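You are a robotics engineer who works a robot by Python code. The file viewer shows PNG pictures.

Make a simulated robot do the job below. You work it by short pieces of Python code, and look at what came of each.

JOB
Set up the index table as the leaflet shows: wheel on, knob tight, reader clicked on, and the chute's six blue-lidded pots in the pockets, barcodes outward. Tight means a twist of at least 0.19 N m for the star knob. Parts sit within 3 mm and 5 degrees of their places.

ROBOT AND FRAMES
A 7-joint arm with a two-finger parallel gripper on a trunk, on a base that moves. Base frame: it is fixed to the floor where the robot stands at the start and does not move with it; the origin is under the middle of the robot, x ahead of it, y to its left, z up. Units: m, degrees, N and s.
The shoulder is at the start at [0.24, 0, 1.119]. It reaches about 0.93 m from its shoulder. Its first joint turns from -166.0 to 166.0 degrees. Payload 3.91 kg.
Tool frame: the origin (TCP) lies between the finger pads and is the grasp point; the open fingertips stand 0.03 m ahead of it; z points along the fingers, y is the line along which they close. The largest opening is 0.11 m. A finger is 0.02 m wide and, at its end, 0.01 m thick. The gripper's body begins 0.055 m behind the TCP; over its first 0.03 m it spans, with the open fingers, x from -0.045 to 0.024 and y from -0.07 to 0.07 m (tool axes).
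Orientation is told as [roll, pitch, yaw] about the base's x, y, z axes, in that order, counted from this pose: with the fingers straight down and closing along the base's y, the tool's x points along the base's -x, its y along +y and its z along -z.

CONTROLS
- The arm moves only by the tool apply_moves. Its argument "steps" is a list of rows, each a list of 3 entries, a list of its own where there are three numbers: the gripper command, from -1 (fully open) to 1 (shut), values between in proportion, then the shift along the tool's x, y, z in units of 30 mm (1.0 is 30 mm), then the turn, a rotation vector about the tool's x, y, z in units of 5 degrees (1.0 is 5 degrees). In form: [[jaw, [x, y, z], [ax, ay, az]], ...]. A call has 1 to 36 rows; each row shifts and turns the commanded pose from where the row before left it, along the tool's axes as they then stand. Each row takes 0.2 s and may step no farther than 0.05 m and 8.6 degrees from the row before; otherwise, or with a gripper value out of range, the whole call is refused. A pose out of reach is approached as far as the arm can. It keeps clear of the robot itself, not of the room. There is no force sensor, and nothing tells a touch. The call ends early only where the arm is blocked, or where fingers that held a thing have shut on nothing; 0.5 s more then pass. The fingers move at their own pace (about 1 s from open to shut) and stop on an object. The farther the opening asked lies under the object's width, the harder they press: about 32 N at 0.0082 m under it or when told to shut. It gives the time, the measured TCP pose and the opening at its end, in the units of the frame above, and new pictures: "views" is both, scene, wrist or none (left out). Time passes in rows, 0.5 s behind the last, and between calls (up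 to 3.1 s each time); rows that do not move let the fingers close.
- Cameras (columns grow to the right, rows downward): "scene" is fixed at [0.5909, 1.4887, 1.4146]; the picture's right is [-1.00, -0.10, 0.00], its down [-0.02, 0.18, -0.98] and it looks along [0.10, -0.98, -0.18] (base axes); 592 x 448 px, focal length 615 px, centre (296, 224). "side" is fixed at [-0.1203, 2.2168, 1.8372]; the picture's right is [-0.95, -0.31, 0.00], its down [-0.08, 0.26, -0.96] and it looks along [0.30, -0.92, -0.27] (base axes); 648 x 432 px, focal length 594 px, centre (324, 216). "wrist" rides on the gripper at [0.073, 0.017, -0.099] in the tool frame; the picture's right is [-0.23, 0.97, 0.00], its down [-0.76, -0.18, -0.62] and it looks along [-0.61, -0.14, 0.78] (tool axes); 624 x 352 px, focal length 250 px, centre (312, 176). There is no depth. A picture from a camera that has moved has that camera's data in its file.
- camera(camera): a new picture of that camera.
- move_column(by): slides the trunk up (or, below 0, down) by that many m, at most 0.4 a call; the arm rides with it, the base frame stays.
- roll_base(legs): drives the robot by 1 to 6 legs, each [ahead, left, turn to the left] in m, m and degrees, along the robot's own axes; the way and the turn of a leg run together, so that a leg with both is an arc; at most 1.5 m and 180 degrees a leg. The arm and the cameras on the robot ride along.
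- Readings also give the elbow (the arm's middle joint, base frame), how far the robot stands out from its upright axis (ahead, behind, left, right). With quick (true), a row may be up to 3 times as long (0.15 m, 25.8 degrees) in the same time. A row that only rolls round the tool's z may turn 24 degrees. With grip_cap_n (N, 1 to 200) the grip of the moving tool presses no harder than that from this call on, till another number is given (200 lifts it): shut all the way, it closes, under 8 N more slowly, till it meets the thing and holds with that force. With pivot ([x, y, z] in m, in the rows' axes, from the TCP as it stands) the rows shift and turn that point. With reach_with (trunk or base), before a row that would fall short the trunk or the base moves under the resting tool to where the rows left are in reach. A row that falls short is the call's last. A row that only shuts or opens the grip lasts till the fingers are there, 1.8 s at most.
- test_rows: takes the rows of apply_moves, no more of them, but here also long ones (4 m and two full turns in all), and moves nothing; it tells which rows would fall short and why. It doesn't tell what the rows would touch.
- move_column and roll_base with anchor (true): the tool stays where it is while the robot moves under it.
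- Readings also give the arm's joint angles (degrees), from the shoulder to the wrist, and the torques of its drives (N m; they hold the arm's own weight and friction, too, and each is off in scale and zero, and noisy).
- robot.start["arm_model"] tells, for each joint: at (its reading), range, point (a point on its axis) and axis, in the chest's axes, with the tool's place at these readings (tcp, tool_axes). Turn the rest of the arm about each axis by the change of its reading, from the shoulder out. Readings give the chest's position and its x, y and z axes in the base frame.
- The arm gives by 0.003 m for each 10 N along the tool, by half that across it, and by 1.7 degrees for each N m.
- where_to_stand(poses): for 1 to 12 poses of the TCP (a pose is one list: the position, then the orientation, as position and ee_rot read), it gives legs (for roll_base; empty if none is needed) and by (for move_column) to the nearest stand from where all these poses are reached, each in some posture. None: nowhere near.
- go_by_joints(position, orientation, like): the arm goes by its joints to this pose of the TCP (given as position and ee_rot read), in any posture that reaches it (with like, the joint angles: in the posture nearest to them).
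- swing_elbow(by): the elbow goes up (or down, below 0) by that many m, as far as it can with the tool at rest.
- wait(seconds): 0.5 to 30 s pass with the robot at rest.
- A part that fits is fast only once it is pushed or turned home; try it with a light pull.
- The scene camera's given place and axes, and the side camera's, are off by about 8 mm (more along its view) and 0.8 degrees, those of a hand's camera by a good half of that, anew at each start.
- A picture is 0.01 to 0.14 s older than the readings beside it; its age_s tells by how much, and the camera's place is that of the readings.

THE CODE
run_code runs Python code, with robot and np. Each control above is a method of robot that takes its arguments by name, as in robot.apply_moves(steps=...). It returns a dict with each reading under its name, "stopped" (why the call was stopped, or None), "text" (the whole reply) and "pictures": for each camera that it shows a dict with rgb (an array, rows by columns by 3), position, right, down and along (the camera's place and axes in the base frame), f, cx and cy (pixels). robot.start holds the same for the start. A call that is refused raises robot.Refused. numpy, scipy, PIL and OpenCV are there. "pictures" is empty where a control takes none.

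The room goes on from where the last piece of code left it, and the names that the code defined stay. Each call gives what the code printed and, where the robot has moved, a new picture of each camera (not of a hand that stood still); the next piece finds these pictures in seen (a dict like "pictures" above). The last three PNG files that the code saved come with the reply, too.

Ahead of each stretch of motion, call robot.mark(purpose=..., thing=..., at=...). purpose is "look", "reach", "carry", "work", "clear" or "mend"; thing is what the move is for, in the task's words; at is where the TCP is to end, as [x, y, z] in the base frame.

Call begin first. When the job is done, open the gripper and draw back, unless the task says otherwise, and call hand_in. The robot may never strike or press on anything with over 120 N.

Request:
begin()

```text
The code runs in /workdir/runs/start0.
time: 0.0
position: [0.391, -0.5149, 1.1721]
ee_rot: [0.0, -0.1, -0.1]
opening: 0.11
joint angles: [117.2, 110.3, -73.8, 80.3, 108.3, -108.3, -31.0]
joint torques: [0.82, 18.85, 8.54, -1.22, 0.07, -0.22, -0.06]
elbow: [0.1165, -0.3124, 1.2525]
trunk travel left (down, up): [-0.634, 0.048]
robot x, y, heading: [-0.0005, -0.0009, -0.1]
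stands out: [0.44, 0.34, 0.34, 0.586]
chest position: [0.139, -0.0008, 1.1191]
chest axes: [[1.0, 0.0, 0.0], [0.0, 1.0, 0.0], [0.0, 0.0, 1.0]]
at 0 s; pictures: scene, wrist, side
```

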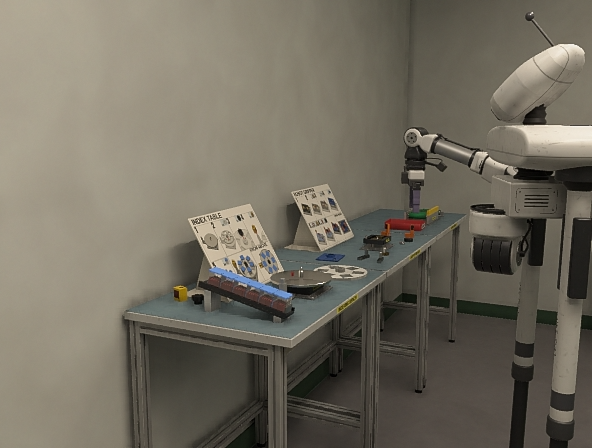

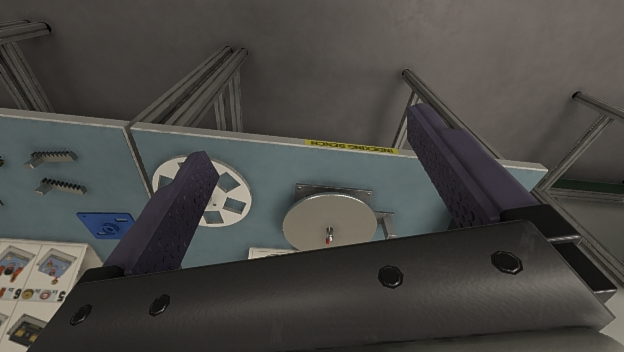

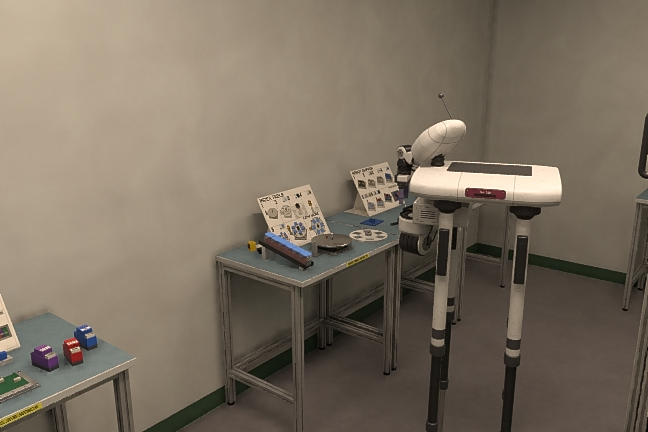

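```python
import numpy as np, cv2
from PIL import Image
s=robot.start
for k,v in s.items():
    if k!='pictures': print(k, v)
for n,p in s['pictures'].items():
    print(n,{k:(v if k!='rgb' else v.shape) for k,v in p.items()})
def crop(p,box,sc,name):
    rgb=p['rgb'] if isinstance(p,dict) else p
    im=Image.fromarray(np.asarray(rgb).astype(np.uint8)).crop(box)
    im=im.resize((int(im.width*sc),int(im.height*sc)),Image.BICUBIC); im.save(name)
crop(s['pictures']['scene'],(150,180,390,350),5,'a.png')
crop(s['pictures']['side'],(210,160,410,300),6,'b.png')
crop(s['pictures']['wrist'],(0,0,624,352),2,'c.png')
```

```text
stopped None
text time: 0.0
position: [0.391, -0.5149, 1.1721]
ee_rot: [0.0, -0.1, -0.1]
opening: 0.11
joint angles: [117.2, 110.3, -73.8, 80.3, 108.3, -108.3, -31.0]
joint torques: [0.82, 18.85, 8.54, -1.22, 0.07, -0.22, -0.06]
elbow: [0.1165, -0.3124, 1.2525]
trunk travel left (down, up): [-0.634, 0.048]
robot x, y, heading: [-0.0005, -0.0009, -0.1]
stands out: [0.44, 0.34, 0.34, 0.586]
chest position: [0.139, -0.0008, 1.1191]
chest axes: [[1.0, 0.0, 0.0], [0.0, 1.0, 0.0], [0.0, 0.0, 1.0]]
time 0.0
position [0.391, -0.5149, 1.1721]
ee_rot [0.0, -0.1, -0.1]
opening 0.11
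joint angles [117.2, 110.3, -73.8, 80.3, 108.3, -108.3, -31.0]
joint torques [0.82, 18.85, 8.54, -1.22, 0.07, -0.22, -0.06]
elbow [0.1165, -0.3124, 1.2525]
trunk travel left (down, up) [-0.634, 0.048]
robot x, y, heading [-0.0005, -0.0009, -0.1]
stands out [0.44, 0.34, 0.34, 0.586]
chest position [0.139, -0.0008, 1.1191]
chest axes [[1.0, 0.0, 0.0], [0.0, 1.0, 0.0], [0.0, 0.0, 1.0]]
arm_model {'at': [117.22, 110.3, -73.84, 80.32, 108.32, -108.31, -30.99], 'range': [[-164.0, 164.0], [-66.0, 124.0], [-147.0, 147.0], [2.0, 147.0], [-164.0, 164.0], [-115.0, 115.0], [-172.0, 172.0]], 'point': [[0.1, 0.0, 0.1], [0.1, 0.0, 0.0], [0.0537, -0.0901, 0.0375], [-0.0227, -0.3127, 0.1341], [0.0507, -0.3959, 0.181], [0.2498, -0.5156, 0.2582], [0.2499, -0.5156, 0.1882]], 'axis': [[0.0, 0.0, -1.0], [-0.8893, 0.4574, 0.0], [-0.429, -0.8341, 0.3469], [-0.0951, 0.4236, 0.9009], [0.8134, -0.4887, 0.3156], [-0.5149, -0.8572, -0.0002], [0.0013, -0.0006, -1.0]], 'slides': [False, False, False, False, False, False, False], 'tcp': [0.2501, -0.5157, 0.0532], 'tool_axes': [[-1.0, 0.0, -0.0013], [0.0, 1.0, -0.0006], [0.0013, -0.0006, -1.0]]}
scene {'position': array([0.5909, 1.4887, 1.4146]), 'right': array([-0.9952, -0.0982,  0.    ]), 'down': array([-0.0182,  0.1839, -0.9828]), 'along': array([ 0.0966, -0.978 , -0.1848]), 'f': 615.4, 'cx': 296.0, 'cy': 224.0, 'age_s': 0.092, 'rgb': (448, 592, 3)}
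wrist {'position': array([ 0.3166, -0.4978,  1.2706]), 'right': array([ 2.270e-01,  9.739e-01, -4.000e-04]), 'down': array([ 0.761 , -0.1771,  0.6241]), 'along': array([ 0.6078, -0.142 , -0.7813]), 'f': 250.2, 'cx': 312.0, 'cy': 176.0, 'age_s': 0.017, 'rgb': (352, 624, 3)}
side {'position': array([-0.1203,  2.2168,  1.8372]), 'right': array([-0.9506, -0.3105,  0.    ]), 'down': array([-0.0839,  0.2569, -0.9628]), 'along': array([ 0.2989, -0.9152, -0.2703]), 'f': 593.5, 'cx': 324.0, 'cy': 216.0, 'age_s': 0.103, 'rgb': (432, 648, 3)}
at 0 s; pictures: a.png, b.png, c.png
```

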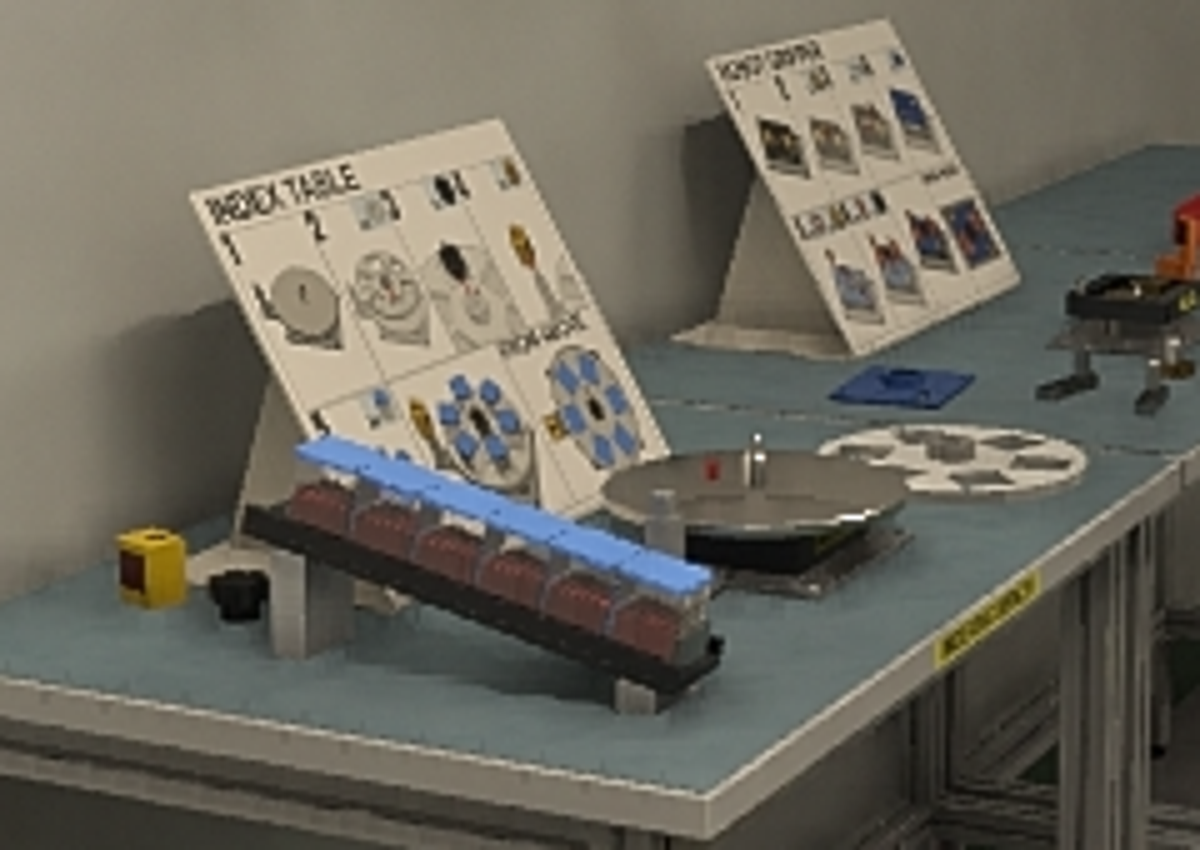

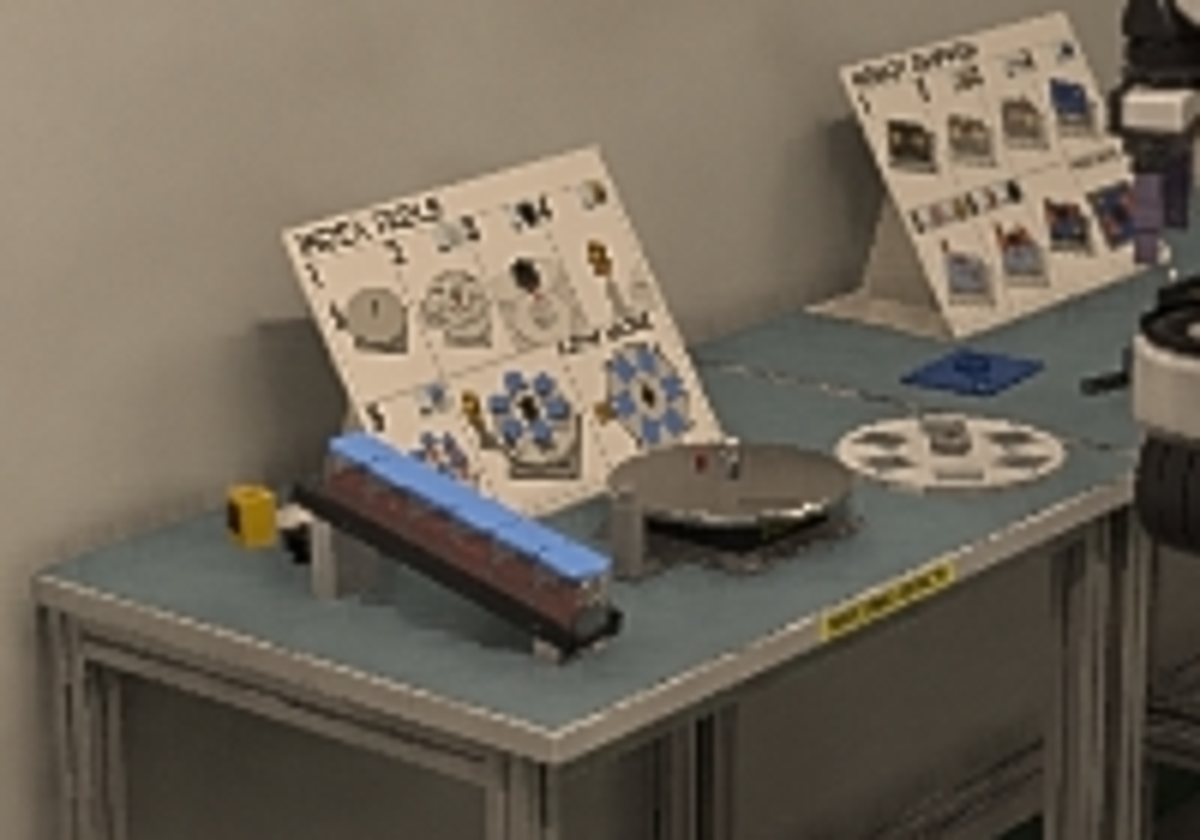

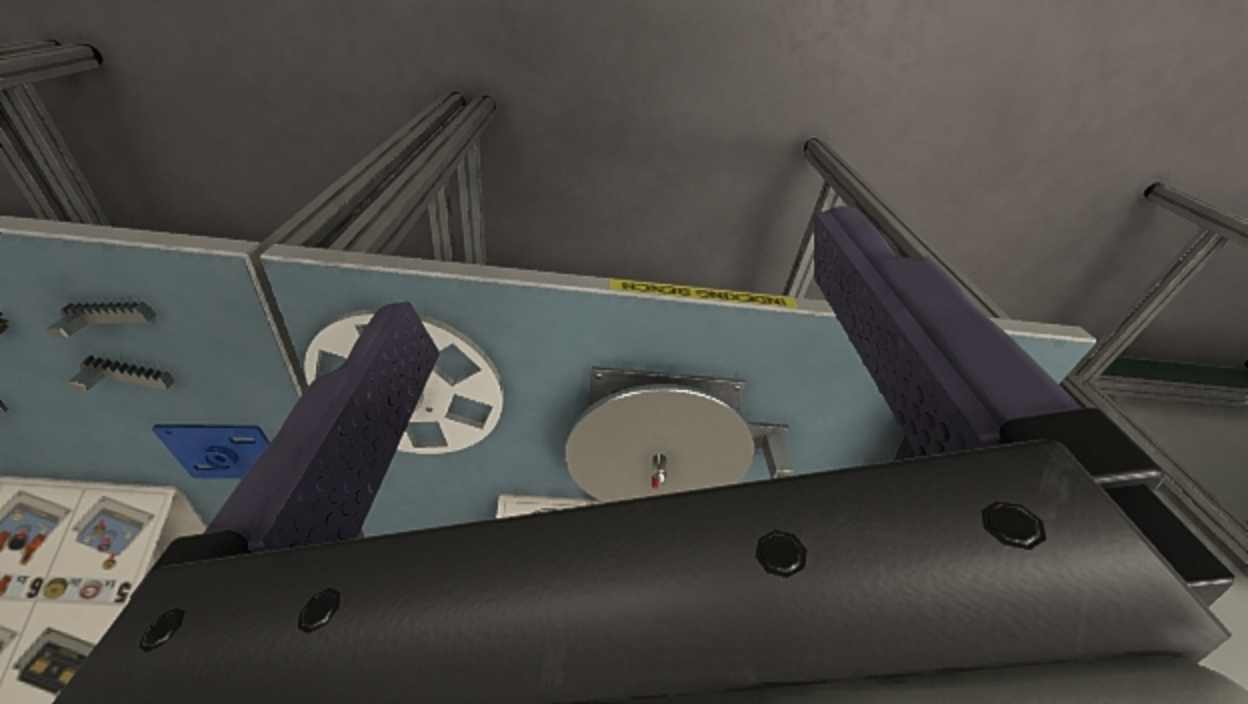

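```python
from scipy.spatial.transform import Rotation as Rot
def ray(p,u,v):
    d=np.array(p['along'])+np.array(p['right'])*(u-p['cx'])/p['f']+np.array(p['down'])*(v-p['cy'])/p['f']
    return np.array(p['position'],float), d/np.linalg.norm(d)
def tri(obs):
    A=np.zeros((3,3));b=np.zeros(3);rs=[]
    for p,u,v in obs:
        o,d=ray(p,u,v);M=np.eye(3)-np.outer(d,d);A+=M;b+=M@o;rs.append((o,M))
    X=np.linalg.solve(A,b)
    return X,[float(np.linalg.norm(M@(X-o))) for o,M in rs]
def onz(p,u,v,z):
    o,d=ray(p,u,v);return o+d*(z-o[2])/d[2]
def proj(p,X):
    d=np.asarray(X,float)-np.array(p['position']);z=d@np.array(p['along'])
    return np.stack([p['cx']+p['f']*(d@np.array(p['right']))/z,p['cy']+p['f']*(d@np.array(p['down']))/z],-1)
np.set_printoptions(precision=4,suppress=True)
P=s['pictures'];sc,sd,w0=P['scene'],P['side'],P['wrist']
A=lambda x,y:(sc,x/5+150,y/5+180)
B=lambda x,y:(sd,x/6+210,y/6+160)
C=lambda x,y:(w0,x/2,y/2)
print('spindle base',tri([A(757,485),B(733,478),C(659,458)]))
print('spindle top',tri([A(757,433),B(733,440),C(660,478)]))
print('corner front-left',tri([A(708,795),B(555,735),C(1094,340)]))
print('corner front-right',tri([A(1190,457),B(1170,463),C(262,256)]))
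print('wheel',tri([A(953,459),B(951,452),C(404,382)]))
print('blue',tri([A(903,385),B(973,372),C(220,455)]))
print('reader top',tri([A(152,535),B(251,490)]))
print('knob',tri([A(240,580),B(300,530)]))
print('pot low',tri([A(672,576),B(577,565)]))
print('pot high',tri([A(335,450),B(360,442)]))
print('leaflet tl',tri([A(191,192),B(281,230)]))
print('leaflet tr',tri([A(500,118),B(595,146)]))
print(help(robot.apply_moves))
```

```text
spindle base (array([ 0.7672, -0.5658,  0.8728]), [0.03260333339094433, 0.027539000281242475, 0.019460524307398287])
spindle top (array([ 0.7659, -0.5661,  0.9071]), [0.030456886964314974, 0.026468089404030285, 0.015860187908592772])
corner front-left (array([ 0.7477, -0.0763,  0.8282]), [0.025001194088567262, 0.022977642056049026, 0.010618728553364393])
corner front-right (array([ 0.4546, -0.9274,  0.7989]), [0.026948153927665, 0.034961473611696034, 0.018271115573623712])
wheel (array([ 0.641 , -0.8532,  0.8149]), [0.029691663482263143, 0.0302985218848654, 0.01264738783045867])
blue (array([ 0.6994, -1.1689,  0.8032]), [0.035797674757157394, 0.029894321558249094, 0.025228672649655892])
reader top (array([ 1.2376, -0.6552,  0.7835]), [0.019520945592151166, 0.01952094559215084])
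knob (array([ 1.1456, -0.5587,  0.7834]), [0.020980934057901565, 0.020980934057901354])
pot low (array([ 0.8155, -0.3742,  0.8506]), [0.018075531645040353, 0.018075531645040263])
pot high (array([ 1.0667, -0.5195,  0.8881]), [0.018900079442476462, 0.01890007944247612])
leaflet tl (array([ 1.2114, -0.689 ,  1.0314]), [0.016352997413790562, 0.016352997413790503])
leaflet tr (array([ 1.057 , -1.1198,  1.0261]), [0.019596545133304666, 0.019596545133304468])
Help on function call in module __main__:

call(**given)

None
at 0 s; pictures: none, as the robot has not moved
```

```python
from scipy.optimize import least_squares
def pert(p,x):
    R=Rot.from_rotvec(x[:3]).as_matrix();q=dict(p)
    for k in('right','down','along'):q[k]=R@np.array(p[k])
    q['position']=np.array(p['position'])+x[3:6];return q
a=lambda x,y:(0,x/5+150,y/5+180)
b=lambda x,y:(1,x/6+210,y/6+160)
c=lambda x,y:(2,x/2,y/2)
pts={'sp_base':[a(757,485),b(733,478),c(659,458)],'sp_top':[a(757,433),b(733,440),c(660,478)],
'cFL':[a(708,795),b(555,735),c(1094,340)],'cFR':[a(1190,457),c(262,256)],'wheel':[a(953,459),b(951,452),c(404,382)],
'blue':[a(903,385),b(973,372),c(220,455)],'reader_bot':[a(153,603),b(251,545)],'reader_top':[a(152,535),b(251,490)],
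'knob_bot':[a(240,617),b(300,560)],'pot_low':[a(672,576),b(577,565)],'pot_high':[a(335,450),b(360,442)],
'l_tl':[a(191,192),b(281,230)],'l_tr':[a(500,118),b(595,146)],'cBL':[(0,124,312.5),b(35,577)],'l_br':[a(672,458),b(728,445),c(500,495)],'post_top':[a(665,492),b(627,490)],'pin_top':[a(713,459),b(701,455),c(656,486)]}
ontab=['cFL','cFR','wheel','blue','reader_bot','knob_bot','cBL','l_br']
names=list(pts);cams=[sc,sd,w0]
X0=np.array([tri([(cams[i],u,v) for i,u,v in pts[n]])[0] for n in names])
def res(x):
    cs=[pert(cams[i],x[6*i:6*i+6]) for i in range(3)];zt=x[18];X=x[19:].reshape(-1,3);r=[]
    for n,Xn in zip(names,X):
        for i,u,v in pts[n]: r+=list((proj(cs[i],Xn)-[u,v])/1.0)
        if n in ontab:r.append((Xn[2]-zt)/0.003)
    r+=list((proj(cs[0],np.array(s['position'])+[0,0,-0.03])-[415.5,211])/2)
    for i,k in enumerate([1,1,.55]):
        r+=list(x[6*i:6*i+3]/np.radians(.6*k))+list(x[6*i+3:6*i+6]/(.008*k))
    return np.array(r)
o=least_squares(res,np.r_[np.zeros(18),0.8,X0.ravel()])
print(o.cost,o.x[18]);print(np.degrees(o.x[:18].reshape(3,6)[:,:3]),o.x[:18].reshape(3,6)[:,3:])
E=dict(zip(names,o.x[19:].reshape(-1,3)))
d=E['cFL']-E['cFR'];hd=np.degrees(np.arctan2(d[1],d[0]))-90;print('heading',hd,np.linalg.norm(d))
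U=np.array([np.cos(np.radians(hd)),np.sin(np.radians(hd)),0]);V=np.array([-U[1],U[0],0])
for n in names:print(n,E[n],'tab',round((E[n]-E['cFR'])@U,3),round((E[n]-E['cFR'])@V,3))
crop(sc,(380,110,592,300),5,'a.png')
crop(sc,(180,195,295,290),10,'b.png')
```

```text
10.797977887265867 0.8478718855441878
[[-1.2358  0.0402 -0.1321]
 [-0.0883  0.0761  0.3984]
 [ 0.1961  0.0112 -0.1579]] [[-0.0032 -0.0009  0.0067]
 [ 0.0012  0.0004  0.0003]
 [ 0.0007 -0.0002 -0.    ]]
heading -20.262455470181777 0.8471915403315505
sp_base [ 0.766  -0.5616  0.8972] tab 0.183 0.403
sp_top [ 0.7638 -0.5619  0.9297] tab 0.181 0.402
cFL [ 0.7483 -0.082   0.8463] tab 0.0 0.847
cFR [ 0.4549 -0.8768  0.8477] tab 0.0 0.0
wheel [ 0.6331 -0.8279  0.8482] tab 0.15 0.108
blue [ 0.6888 -1.1184  0.8475] tab 0.303 -0.146
reader_bot [ 1.1435 -0.3967  0.8478] tab 0.48 0.689
reader_top [ 1.1474 -0.4107  0.8902] tab 0.488 0.677
knob_bot [ 1.0805 -0.3689  0.8486] tab 0.411 0.693
pot_low [ 0.7859 -0.2326  0.9238] tab 0.087 0.719
pot_high [ 1.0044 -0.32    0.9732] tab 0.323 0.713
l_tl [ 1.123  -0.4363  1.1133] tab 0.474 0.645
l_tr [ 0.991  -0.8467  1.1096] tab 0.492 0.214
cBL [ 1.2801 -0.2611  0.8472] tab 0.561 0.863
l_br [ 0.8503 -0.8003  0.8498] tab 0.344 0.209
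post_top [ 0.8123 -0.4238  0.9239] tab 0.178 0.549
pin_top [ 0.7974 -0.5719  0.9117] tab 0.216 0.405
at 0 s; pictures: a.png, b.png
```

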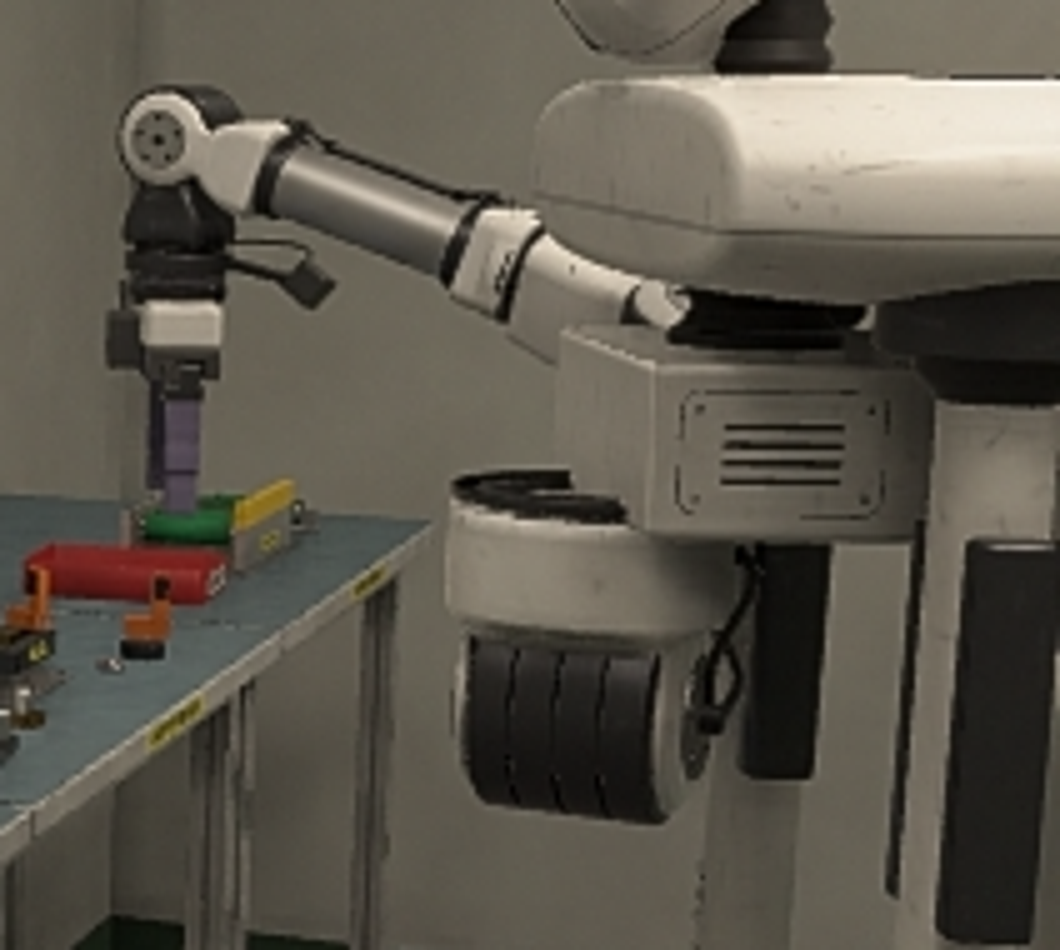

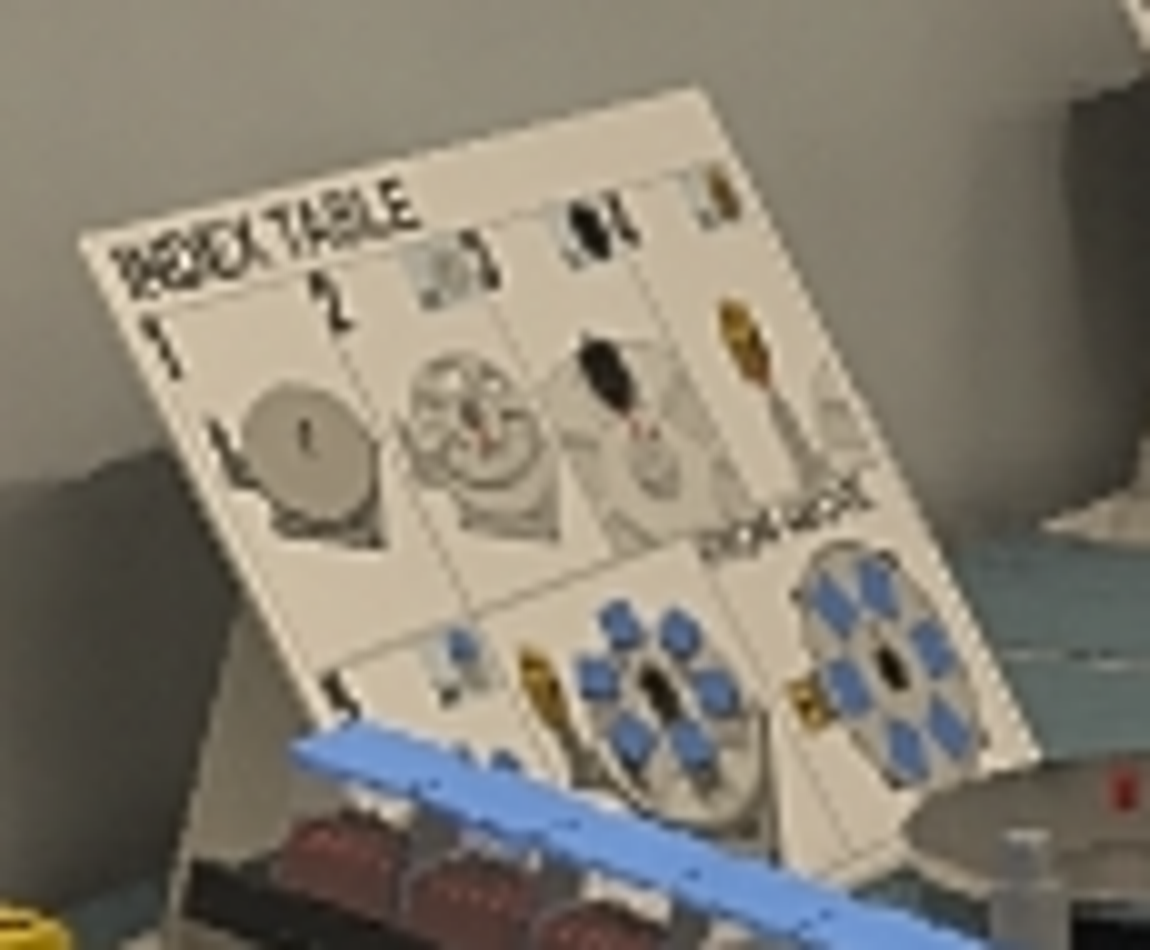

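```python
O=E['cFR'].copy();O[2]=0
def T(u,v,z):return O+u*U+v*V+np.array([0,0,z])
def toT(X):X=np.asarray(X);return np.array([(X-O)@U,(X-O)@V,X[2]])
poses=[list(T(.15,.11,.88))+[0,0,hd],list(T(.18,.40,.93))+[0,0,hd],list(T(.10,.40,.95))+[0,0,hd],list(T(.09,.72,.92))+[0,0,hd],list(T(.41,.69,.88))+[0,0,hd],list(T(.49,.69,.88))+[0,0,hd],list(T(.49,.69,1.03))+[0,0,hd]]
r=robot.where_to_stand(poses=[[float(x) for x in p] for p in poses]);print(r['text'])
am=s['arm_model']
pt=np.array(am['point']);print([np.linalg.norm(pt[i+1]-pt[i]) for i in range(6)],np.linalg.norm(pt[3]-pt[1]),np.linalg.norm(pt[5]-pt[3]))
def fk(q):
    R=np.eye(3);t=np.zeros(3);out=[]
    for i in range(7):
        p=np.array(am['point'][i]);out.append(R@p+t)
        Ri=Rot.from_rotvec(np.array(am['axis'][i])*np.radians(q[i]-am['at'][i])).as_matrix()
        t=R@(p-Ri@p)+t;R=R@Ri
    return R@np.array(am['tcp'])+t,R@np.array(am['tool_axes']).T,np.array(out)
for q4 in [2,15,30,45,60,90,147]:
    p,R,o_=fk([0,90,0,q4,0,0,0]);print(q4,np.linalg.norm(o_[5]-o_[1]),o_[3],o_[5])
crop(sd,(380,80,648,432),3,'a.png')
```

```text
legs: [[0.375, -0.3, 0.0]]
by: -0.2
[np.float64(0.1), np.float64(0.10801828548907819), np.float64(0.254399842767247), np.float64(0.12045501234900938), np.float64(0.2448034721975977), np.float64(0.07000007142853497)] 0.36168963214336125 0.36169803704195025
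2 0.7210493921132162 [0.46   0.     0.0353] [ 0.8209 -0.      0.0124]
15 0.7229938789640331 [0.46   0.     0.0353] [ 0.8168 -0.      0.0942]
30 0.7136907394518547 [0.46   0.     0.0353] [ 0.7894 -0.      0.1846]
45 0.6921749124680789 [0.46   0.     0.0353] [ 0.7395 -0.      0.2648]
60 0.6588145771993573 [0.46   0.     0.0353] [ 0.6706 -0.      0.3293]
90 0.5590367470607664 [0.46   0.     0.0353] [ 0.4954 -0.0001  0.3952]
147 0.27221283014060926 [0.46   0.     0.0353] [ 0.1773 -0.0001  0.261 ]
at 0 s; pictures: scene, wrist, side, a.png
```

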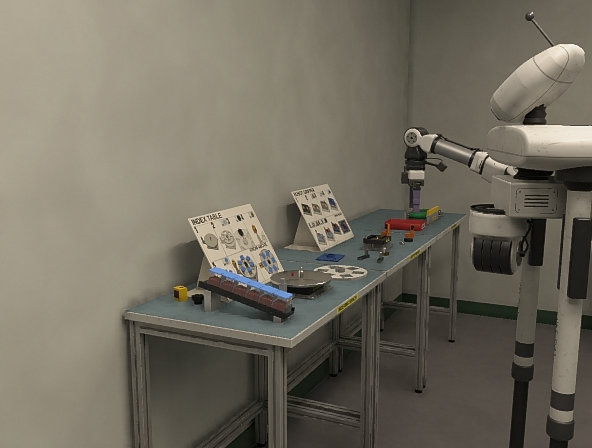

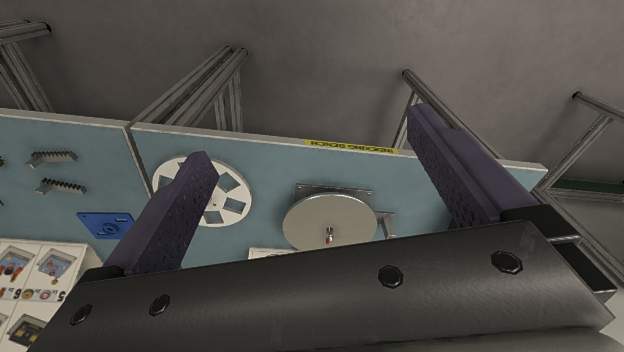

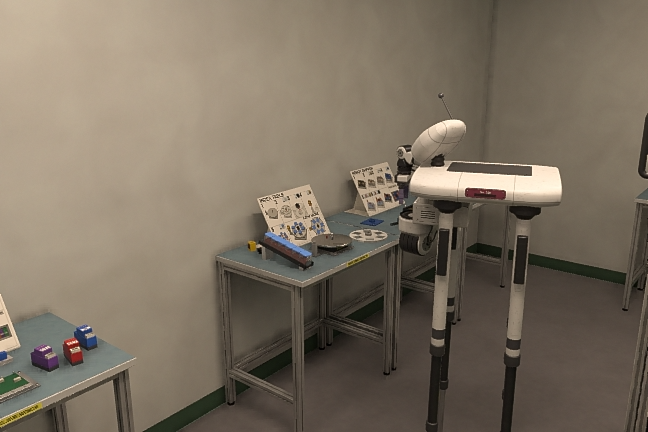

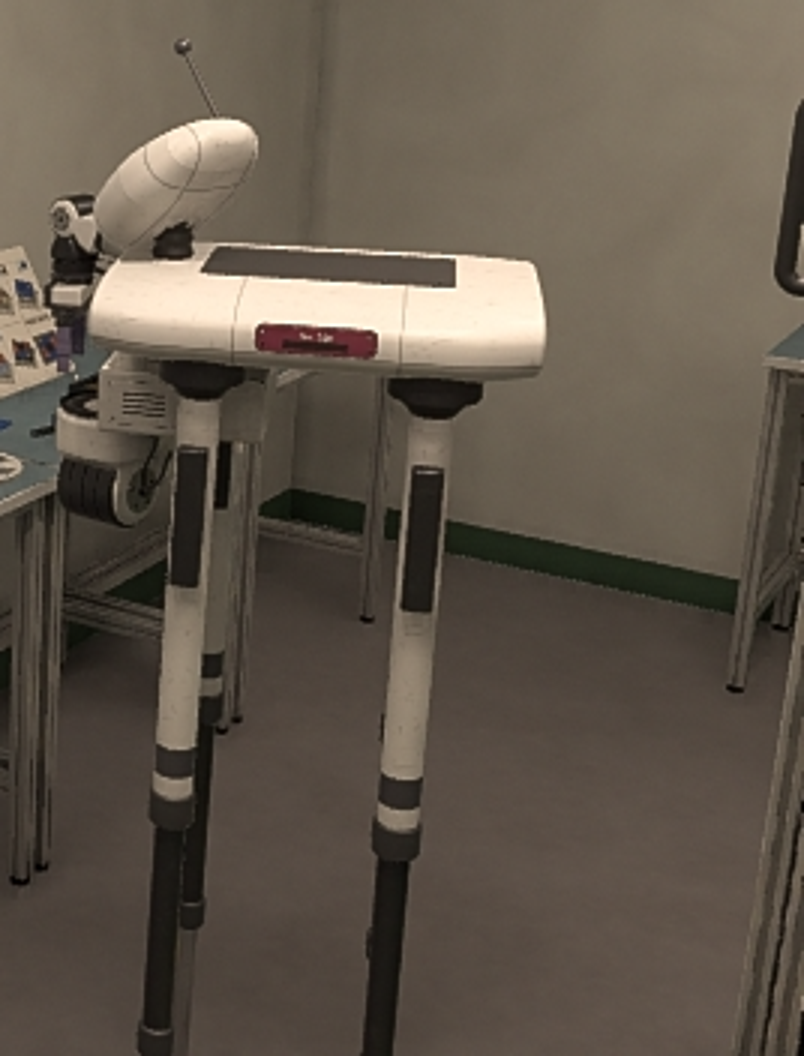

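```python
goal=T(-0.42,0.52,0);print(goal)
# one arc leg: constant twist that ends at goal with heading hd
th=np.radians(hd);Vm=np.array([[np.sin(th),-(1-np.cos(th))],[1-np.cos(th),np.sin(th)]])/th
leg=np.linalg.solve(Vm,goal[:2]);print(leg)
robot.mark(purpose="reach",thing="wheel",at=[float(x) for x in T(-0.03,0.005,1.172)])
r=robot.roll_base(legs=[[float(leg[0]),float(leg[1]),float(hd)]]);print(r['text'])
last=r
print(toT(np.r_[r['robot x, y, heading'][:2],0]))
```

```text
[ 0.241  -0.2435  0.    ]
[ 0.2815 -0.1984]
time: 3.3
position: [0.4357, -0.8586, 1.1728]
ee_rot: [0.0, -0.1, -19.6]
opening: 0.11
joint angles: [114.8, 103.8, -66.4, 80.4, 100.8, -114.9, -29.1]
joint torques: [1.16, 18.98, 8.57, -0.4, 0.13, -0.31, -0.1]
elbow: [0.249, -0.5907, 1.2205]
trunk travel left (down, up): [-0.634, 0.048]
robot x, y, heading: [0.2421, -0.2381, -19.7]
stands out: [0.44, 0.34, 0.34, 0.586]
chest position: [0.3748, -0.2869, 1.1187]
chest axes: [[0.9418, -0.336, -0.0001], [0.336, 0.9418, 0.0003], [0.0, -0.0003, 1.0]]
[-0.4208  0.5255  0.    ]
at 3 s; pictures: scene, wrist, side
```

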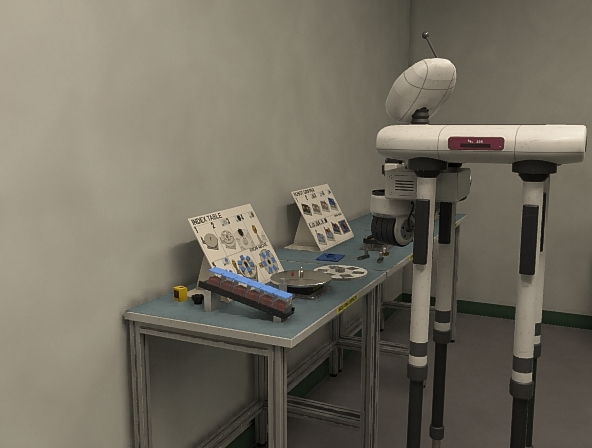

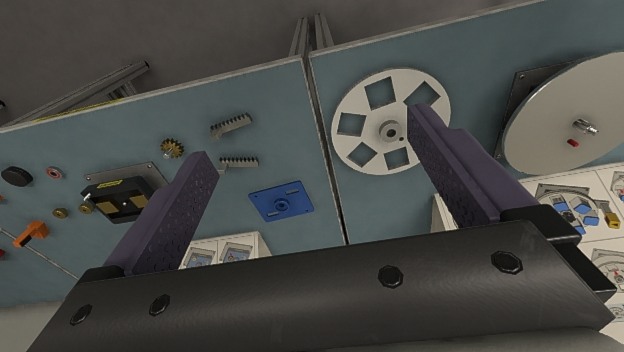

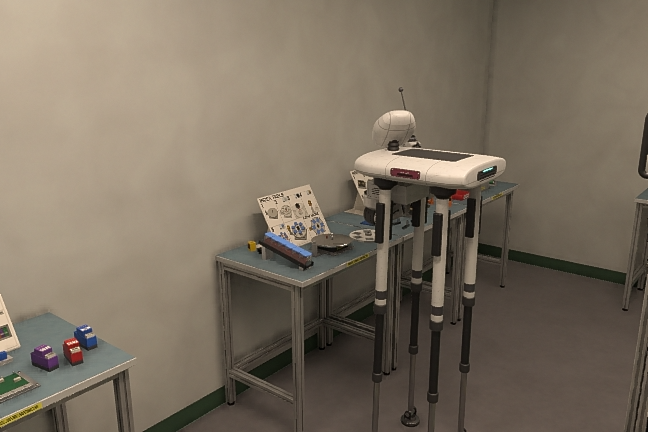

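```python
from scipy.spatial.transform import Slerp
R0=np.diag([-1.,1,-1])
def Rof(e):return Rot.from_euler('xyz',e,degrees=True).as_matrix()@R0
def eof(R):return Rot.from_matrix(R@R0.T).as_euler('xyz',degrees=True)
def RT(yaw=0,pitch=0,roll=0): # spin about the fingers, then lean (pitch<0: fingers point into the bench), in bench axes
    return (Rot.from_euler('z',hd,degrees=True)*Rot.from_euler('y',pitch,degrees=True)*Rot.from_euler('x',roll,degrees=True)*Rot.from_euler('z',yaw,degrees=True)).as_matrix()@R0
def camR(p):return np.array([p['right'],p['down'],p['along']]).T
def orth(M):u,_,vt=np.linalg.svd(M);return u@vt
LOG={}
def keep(name,p,r):LOG[name]=dict(p=p,pos=np.array(r['position']),R=Rof(r['ee_rot']),opening=r['opening'])
keep('w0',w0,s);keep('w1',seen['wrist'],last)
for n,L in LOG.items():
    print(L['R'].T@camR(L['p']),L['R'].T@(L['p']['position']-L['pos']))
RC=orth(sum(L['R'].T@camR(L['p']) for L in LOG.values()));TC=np.mean([L['R'].T@(L['p']['position']-L['pos']) for L in LOG.values()],0)
def simcam(pos,R):
    M=R@RC;return dict(position=pos+R@TC,right=M[:,0],down=M[:,1],along=M[:,2],f=250.2,cx=312,cy=176)
mask=np.zeros((352,624),np.uint8)
cv2.fillPoly(mask,[np.array([(28,352),(82,270),(105,265),(190,152),(207,150),(220,175),(182,268),(455,230),(407,140),(408,104),(428,103),(470,135),(545,205),(624,290),(624,352)])],1)
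def simview(pos,R):
    c=simcam(pos,R);sc2=pert(sc,o.x[:6])
    q=np.array([E['l_tl'],E['l_tr'],E['l_br'],E['l_br']+E['l_tl']-E['l_tr']])
    H=cv2.getPerspectiveTransform(proj(sc2,q).astype(np.float32),proj(c,q).astype(np.float32))
    im=cv2.warpPerspective(np.asarray(sc['rgb']).astype(np.uint8),H,(624,352))
    for n in ['reader_top','knob_bot','pot_high','pot_low','sp_top','wheel','post_top']:
        u=proj(c,E[n]).astype(int);cv2.circle(im,tuple(map(int,u)),5,(255,0,0),-1)
    im[mask>0]=im[mask>0]//4;return im
ims=[simview(T(*p),RT(*e)) for p,e in [((.27,.41,1.10),(10,-20)),((.28,.42,1.13),(10,-22)),((.25,.41,1.07),(10,-25)),((.29,.40,1.11),(5,-18))]]
Image.fromarray(np.vstack([np.hstack(ims[:2]),np.hstack(ims[2:])])).save('a.png')
crop(seen['wrist'],(310,40,624,260),4,'b.png')
```

```text
[[-0.2253 -0.7624 -0.6067]
 [ 0.9743 -0.1758 -0.1409]
 [ 0.0008 -0.6228  0.7824]] [ 0.0743  0.017  -0.0986]
[[-0.2275 -0.7611 -0.6075]
 [ 0.9738 -0.1765 -0.1436]
 [ 0.002  -0.6242  0.7813]] [ 0.072   0.0193 -0.0986]
at 3 s; pictures: a.png, b.png
```

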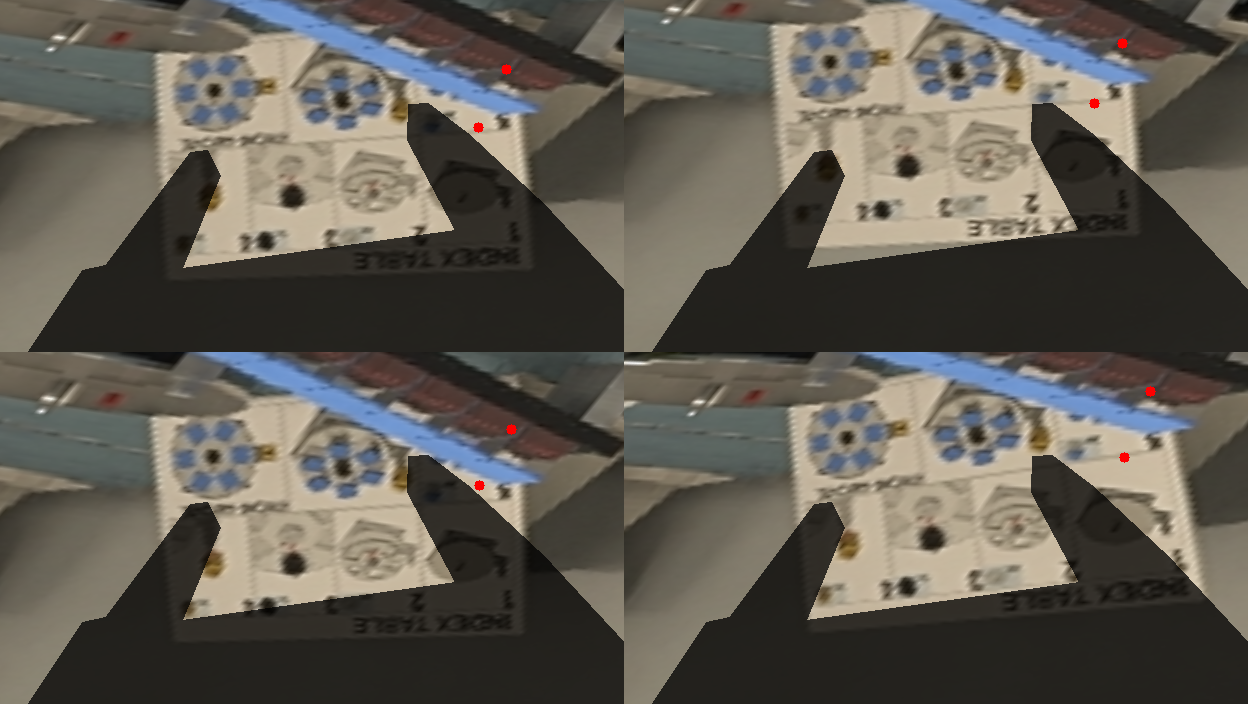

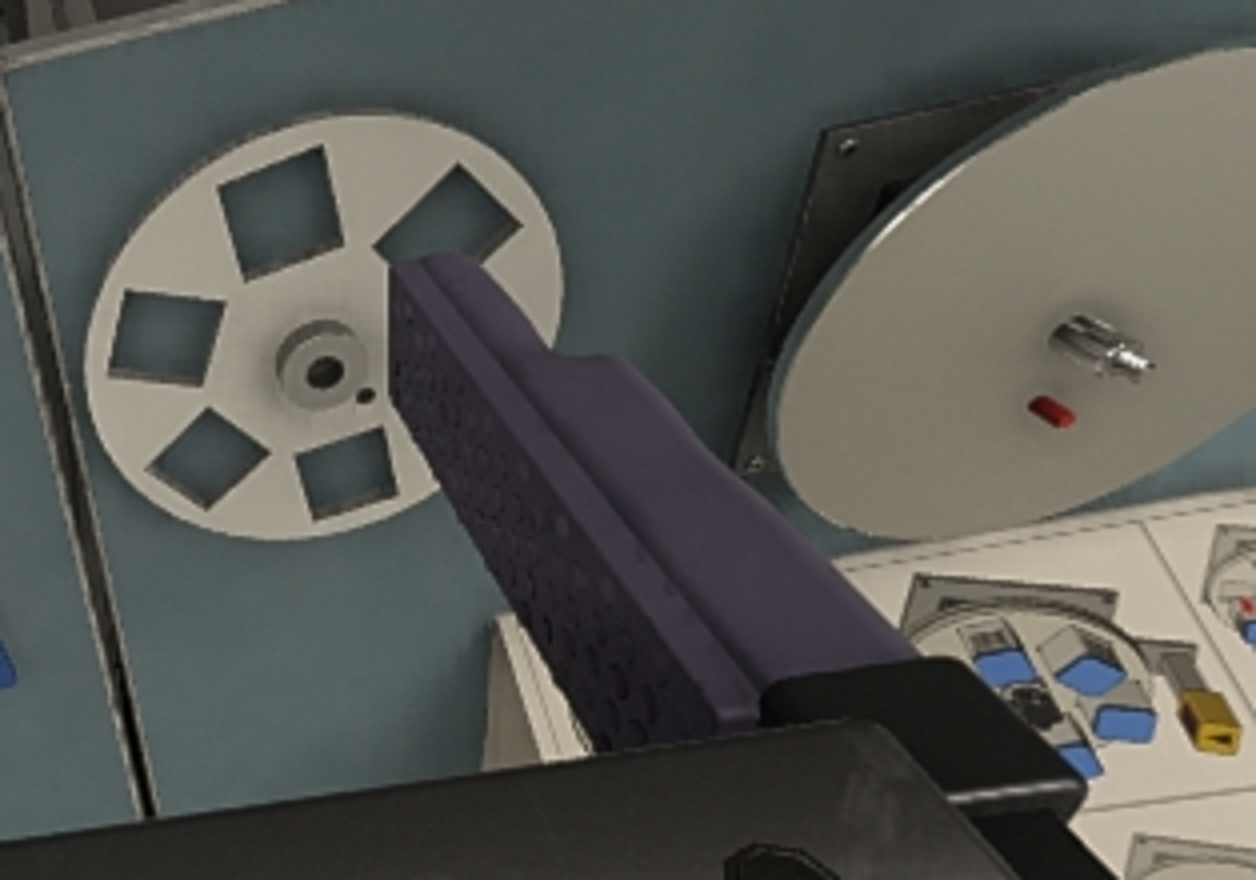

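```python
CMD=dict(p=np.array(last['position']),R=Rof(last['ee_rot']),jaw=-1.0)
def jaw_of(w):return float(np.clip(1-2*w/0.11,-1,1))
def rows_from(poses,p,R):
    rows=[]
    for p2,R2,j in poses:
        rows.append([float(j),[float(x) for x in R.T@(p2-p)/0.03],[float(x) for x in np.degrees(Rot.from_matrix(R.T@R2).as_rotvec())/5]]);p,R=p2,R2
    return rows
def plan(wps,v=0.04,w=7.5,smooth=0.8,start=None):
    """wps: (pos,R,jaw or None[,v[,w]]); a path through them with rounded corners and soft start and end"""
    st=start or CMD
    ps=[st['p']];Rs=[st['R']];js=[st['jaw']];ts=[0.]
    for wp in wps:
        p=np.asarray(wp[0],float);R=wp[1] if wp[1] is not None else Rs[-1];j=wp[2] if len(wp)>2 and wp[2] is not None else js[-1]
        vv=wp[3] if len(wp)>3 else v;ww=wp[4] if len(wp)>4 else w
        dt=max(np.linalg.norm(p-ps[-1])/vv,np.degrees(Rot.from_matrix(Rs[-1].T@R).magnitude())/ww,1e-3)
        ps.append(p);Rs.append(R);js.append(j);ts.append(ts[-1]+dt)
    ts=np.array(ts);ps=np.array(ps);sl=Slerp(ts,Rot.from_matrix(Rs));tot=ts[-1]+2*smooth;n=max(1,int(np.ceil(tot-1e-6)));out=[]
    for k in range(1,n+1):
        tt=np.clip(k*tot/n-smooth+np.linspace(-smooth,smooth,15),0,ts[-1])
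        out.append((np.array([np.interp(tt,ts,ps[:,i]).mean() for i in range(3)]),sl(tt).mean().as_matrix(),float(np.interp(tt,ts,js).mean())))
    return out
def test(poses):
    r=robot.test_rows(steps=rows_from(poses,CMD['p'],CMD['R']));print(len(poses),'rows:',r['text']);return r
HIST=[]
def run(poses,name=None,**kw):
    global last
    for i in range(0,len(poses),36):
        ch=poses[i:i+36];fin=i+36>=len(poses)
        if fin and name:kw['views']='wrist'
        r=robot.apply_moves(steps=rows_from(ch,CMD['p'],CMD['R']),**kw);last=r
        CMD.update(p=ch[-1][0].copy(),R=ch[-1][1].copy(),jaw=ch[-1][2])
        HIST.append((dict(CMD),{k:v for k,v in r.items() if k!='pictures'}))
        if r['stopped']:print('STOPPED',r['stopped']);print(r['text']);break
    if name and 'wrist' in r['pictures']:
        keep(name,r['pictures']['wrist'],r);LOG[name]['cmd']=dict(CMD);LOG[name]['r']=r
    print(name,'t',r['time'],'tab',toT(r['position']),'err mm',np.round((np.array(r['position'])-CMD['p'])*1e3,1),'rot err',np.round(np.degrees(Rot.from_matrix(Rof(r['ee_rot'])@CMD['R'].T).as_rotvec()),2),'open',r['opening'])
    print('  q',r['joint angles'],'tau',r['joint torques'],'elbow',toT(r['elbow']))
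    return r
def mark(purpose,thing,at):robot.mark(purpose=purpose,thing=thing,at=[float(x) for x in at])
tgt=T(.275,.39,1.125);ps_=plan([(tgt,RT(10,-22))],v=.045)
test(ps_)
```

```text
13 rows: every row is in reach
at 3 s; pictures: scene, wrist, side
```

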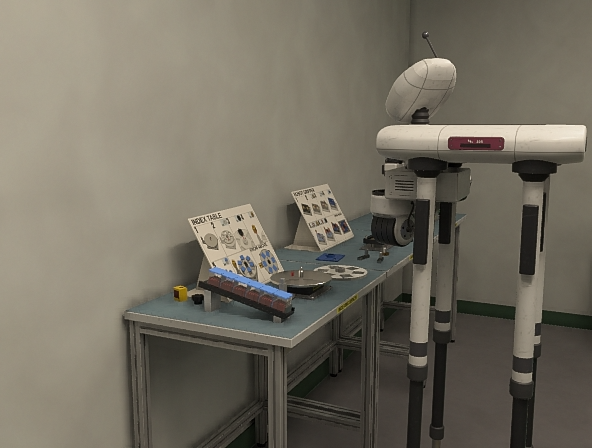

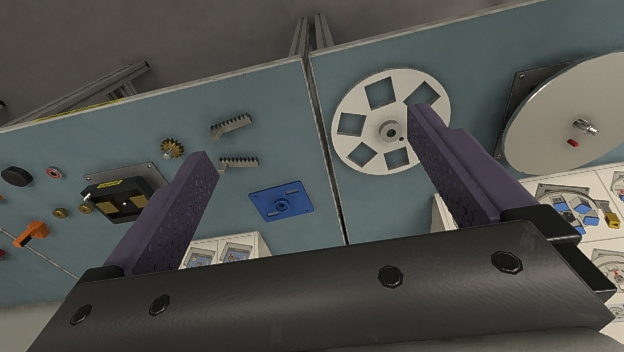

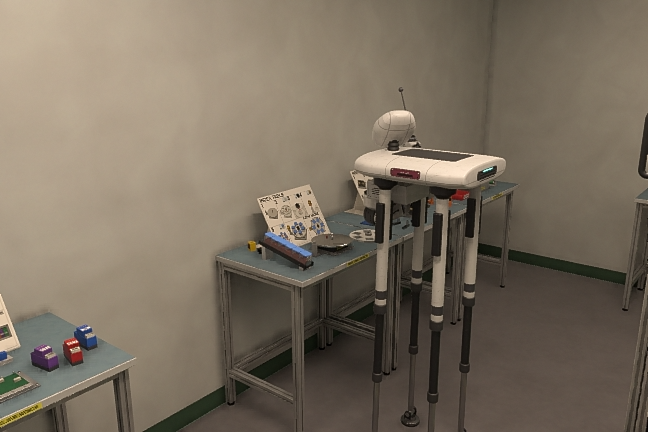

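```python
mark("look","leaflet",tgt)
r=run(ps_,'leaf')
def avgshot(name,n=6):
    ims=[np.asarray(LOG[name]['p']['rgb'],float)];pp=[LOG[name]['p']['position']]
    for i in range(n):
        q=robot.camera(camera='wrist')['pictures']['wrist'];ims.append(np.asarray(q['rgb'],float));pp.append(q['position'])
    LOG[name]['first']=LOG[name]['p'];q=dict(q);q['rgb']=np.mean(ims[1:],0);LOG[name]['p']=q
    return np.array(pp)
print(avgshot('leaf'))
def show(name,box=(0,0,624,352),sc=2,fn='a.png',rot=False,gamma=1):
    a_=np.asarray(LOG[name]['p']['rgb'],float);a_=255*(a_/255)**gamma
    im=Image.fromarray(a_.astype(np.uint8)).crop(box);im=im.resize((int(im.width*sc),int(im.height*sc)),Image.LANCZOS)
    (im.rotate(180) if rot else im).save(fn)
show('leaf',(140,0,624,280),3.2,rot=True)
```

```text
leaf t 6.2 tab [0.2756 0.3887 1.1233] err mm [ 0.1 -1.4 -1.7] rot err [-0.06  0.16 -0.04] open 0.11
  q [82.1, 107.8, -70.3, 114.8, 101.1, -82.2, 28.4] tau [1.13, 14.69, 8.85, -1.97, -0.12, 0.16, -0.09] elbow [-0.0967  0.1938  1.2401]
[[ 0.7507 -0.5654  1.1869]
 [ 0.7507 -0.5654  1.1869]
 [ 0.7507 -0.5654  1.1869]
 [ 0.7507 -0.5654  1.1869]
 [ 0.7507 -0.5654  1.1869]
 [ 0.7507 -0.5654  1.1869]
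 [ 0.7507 -0.5654  1.1869]]
at 6 s; pictures: scene, wrist, side, a.png
```

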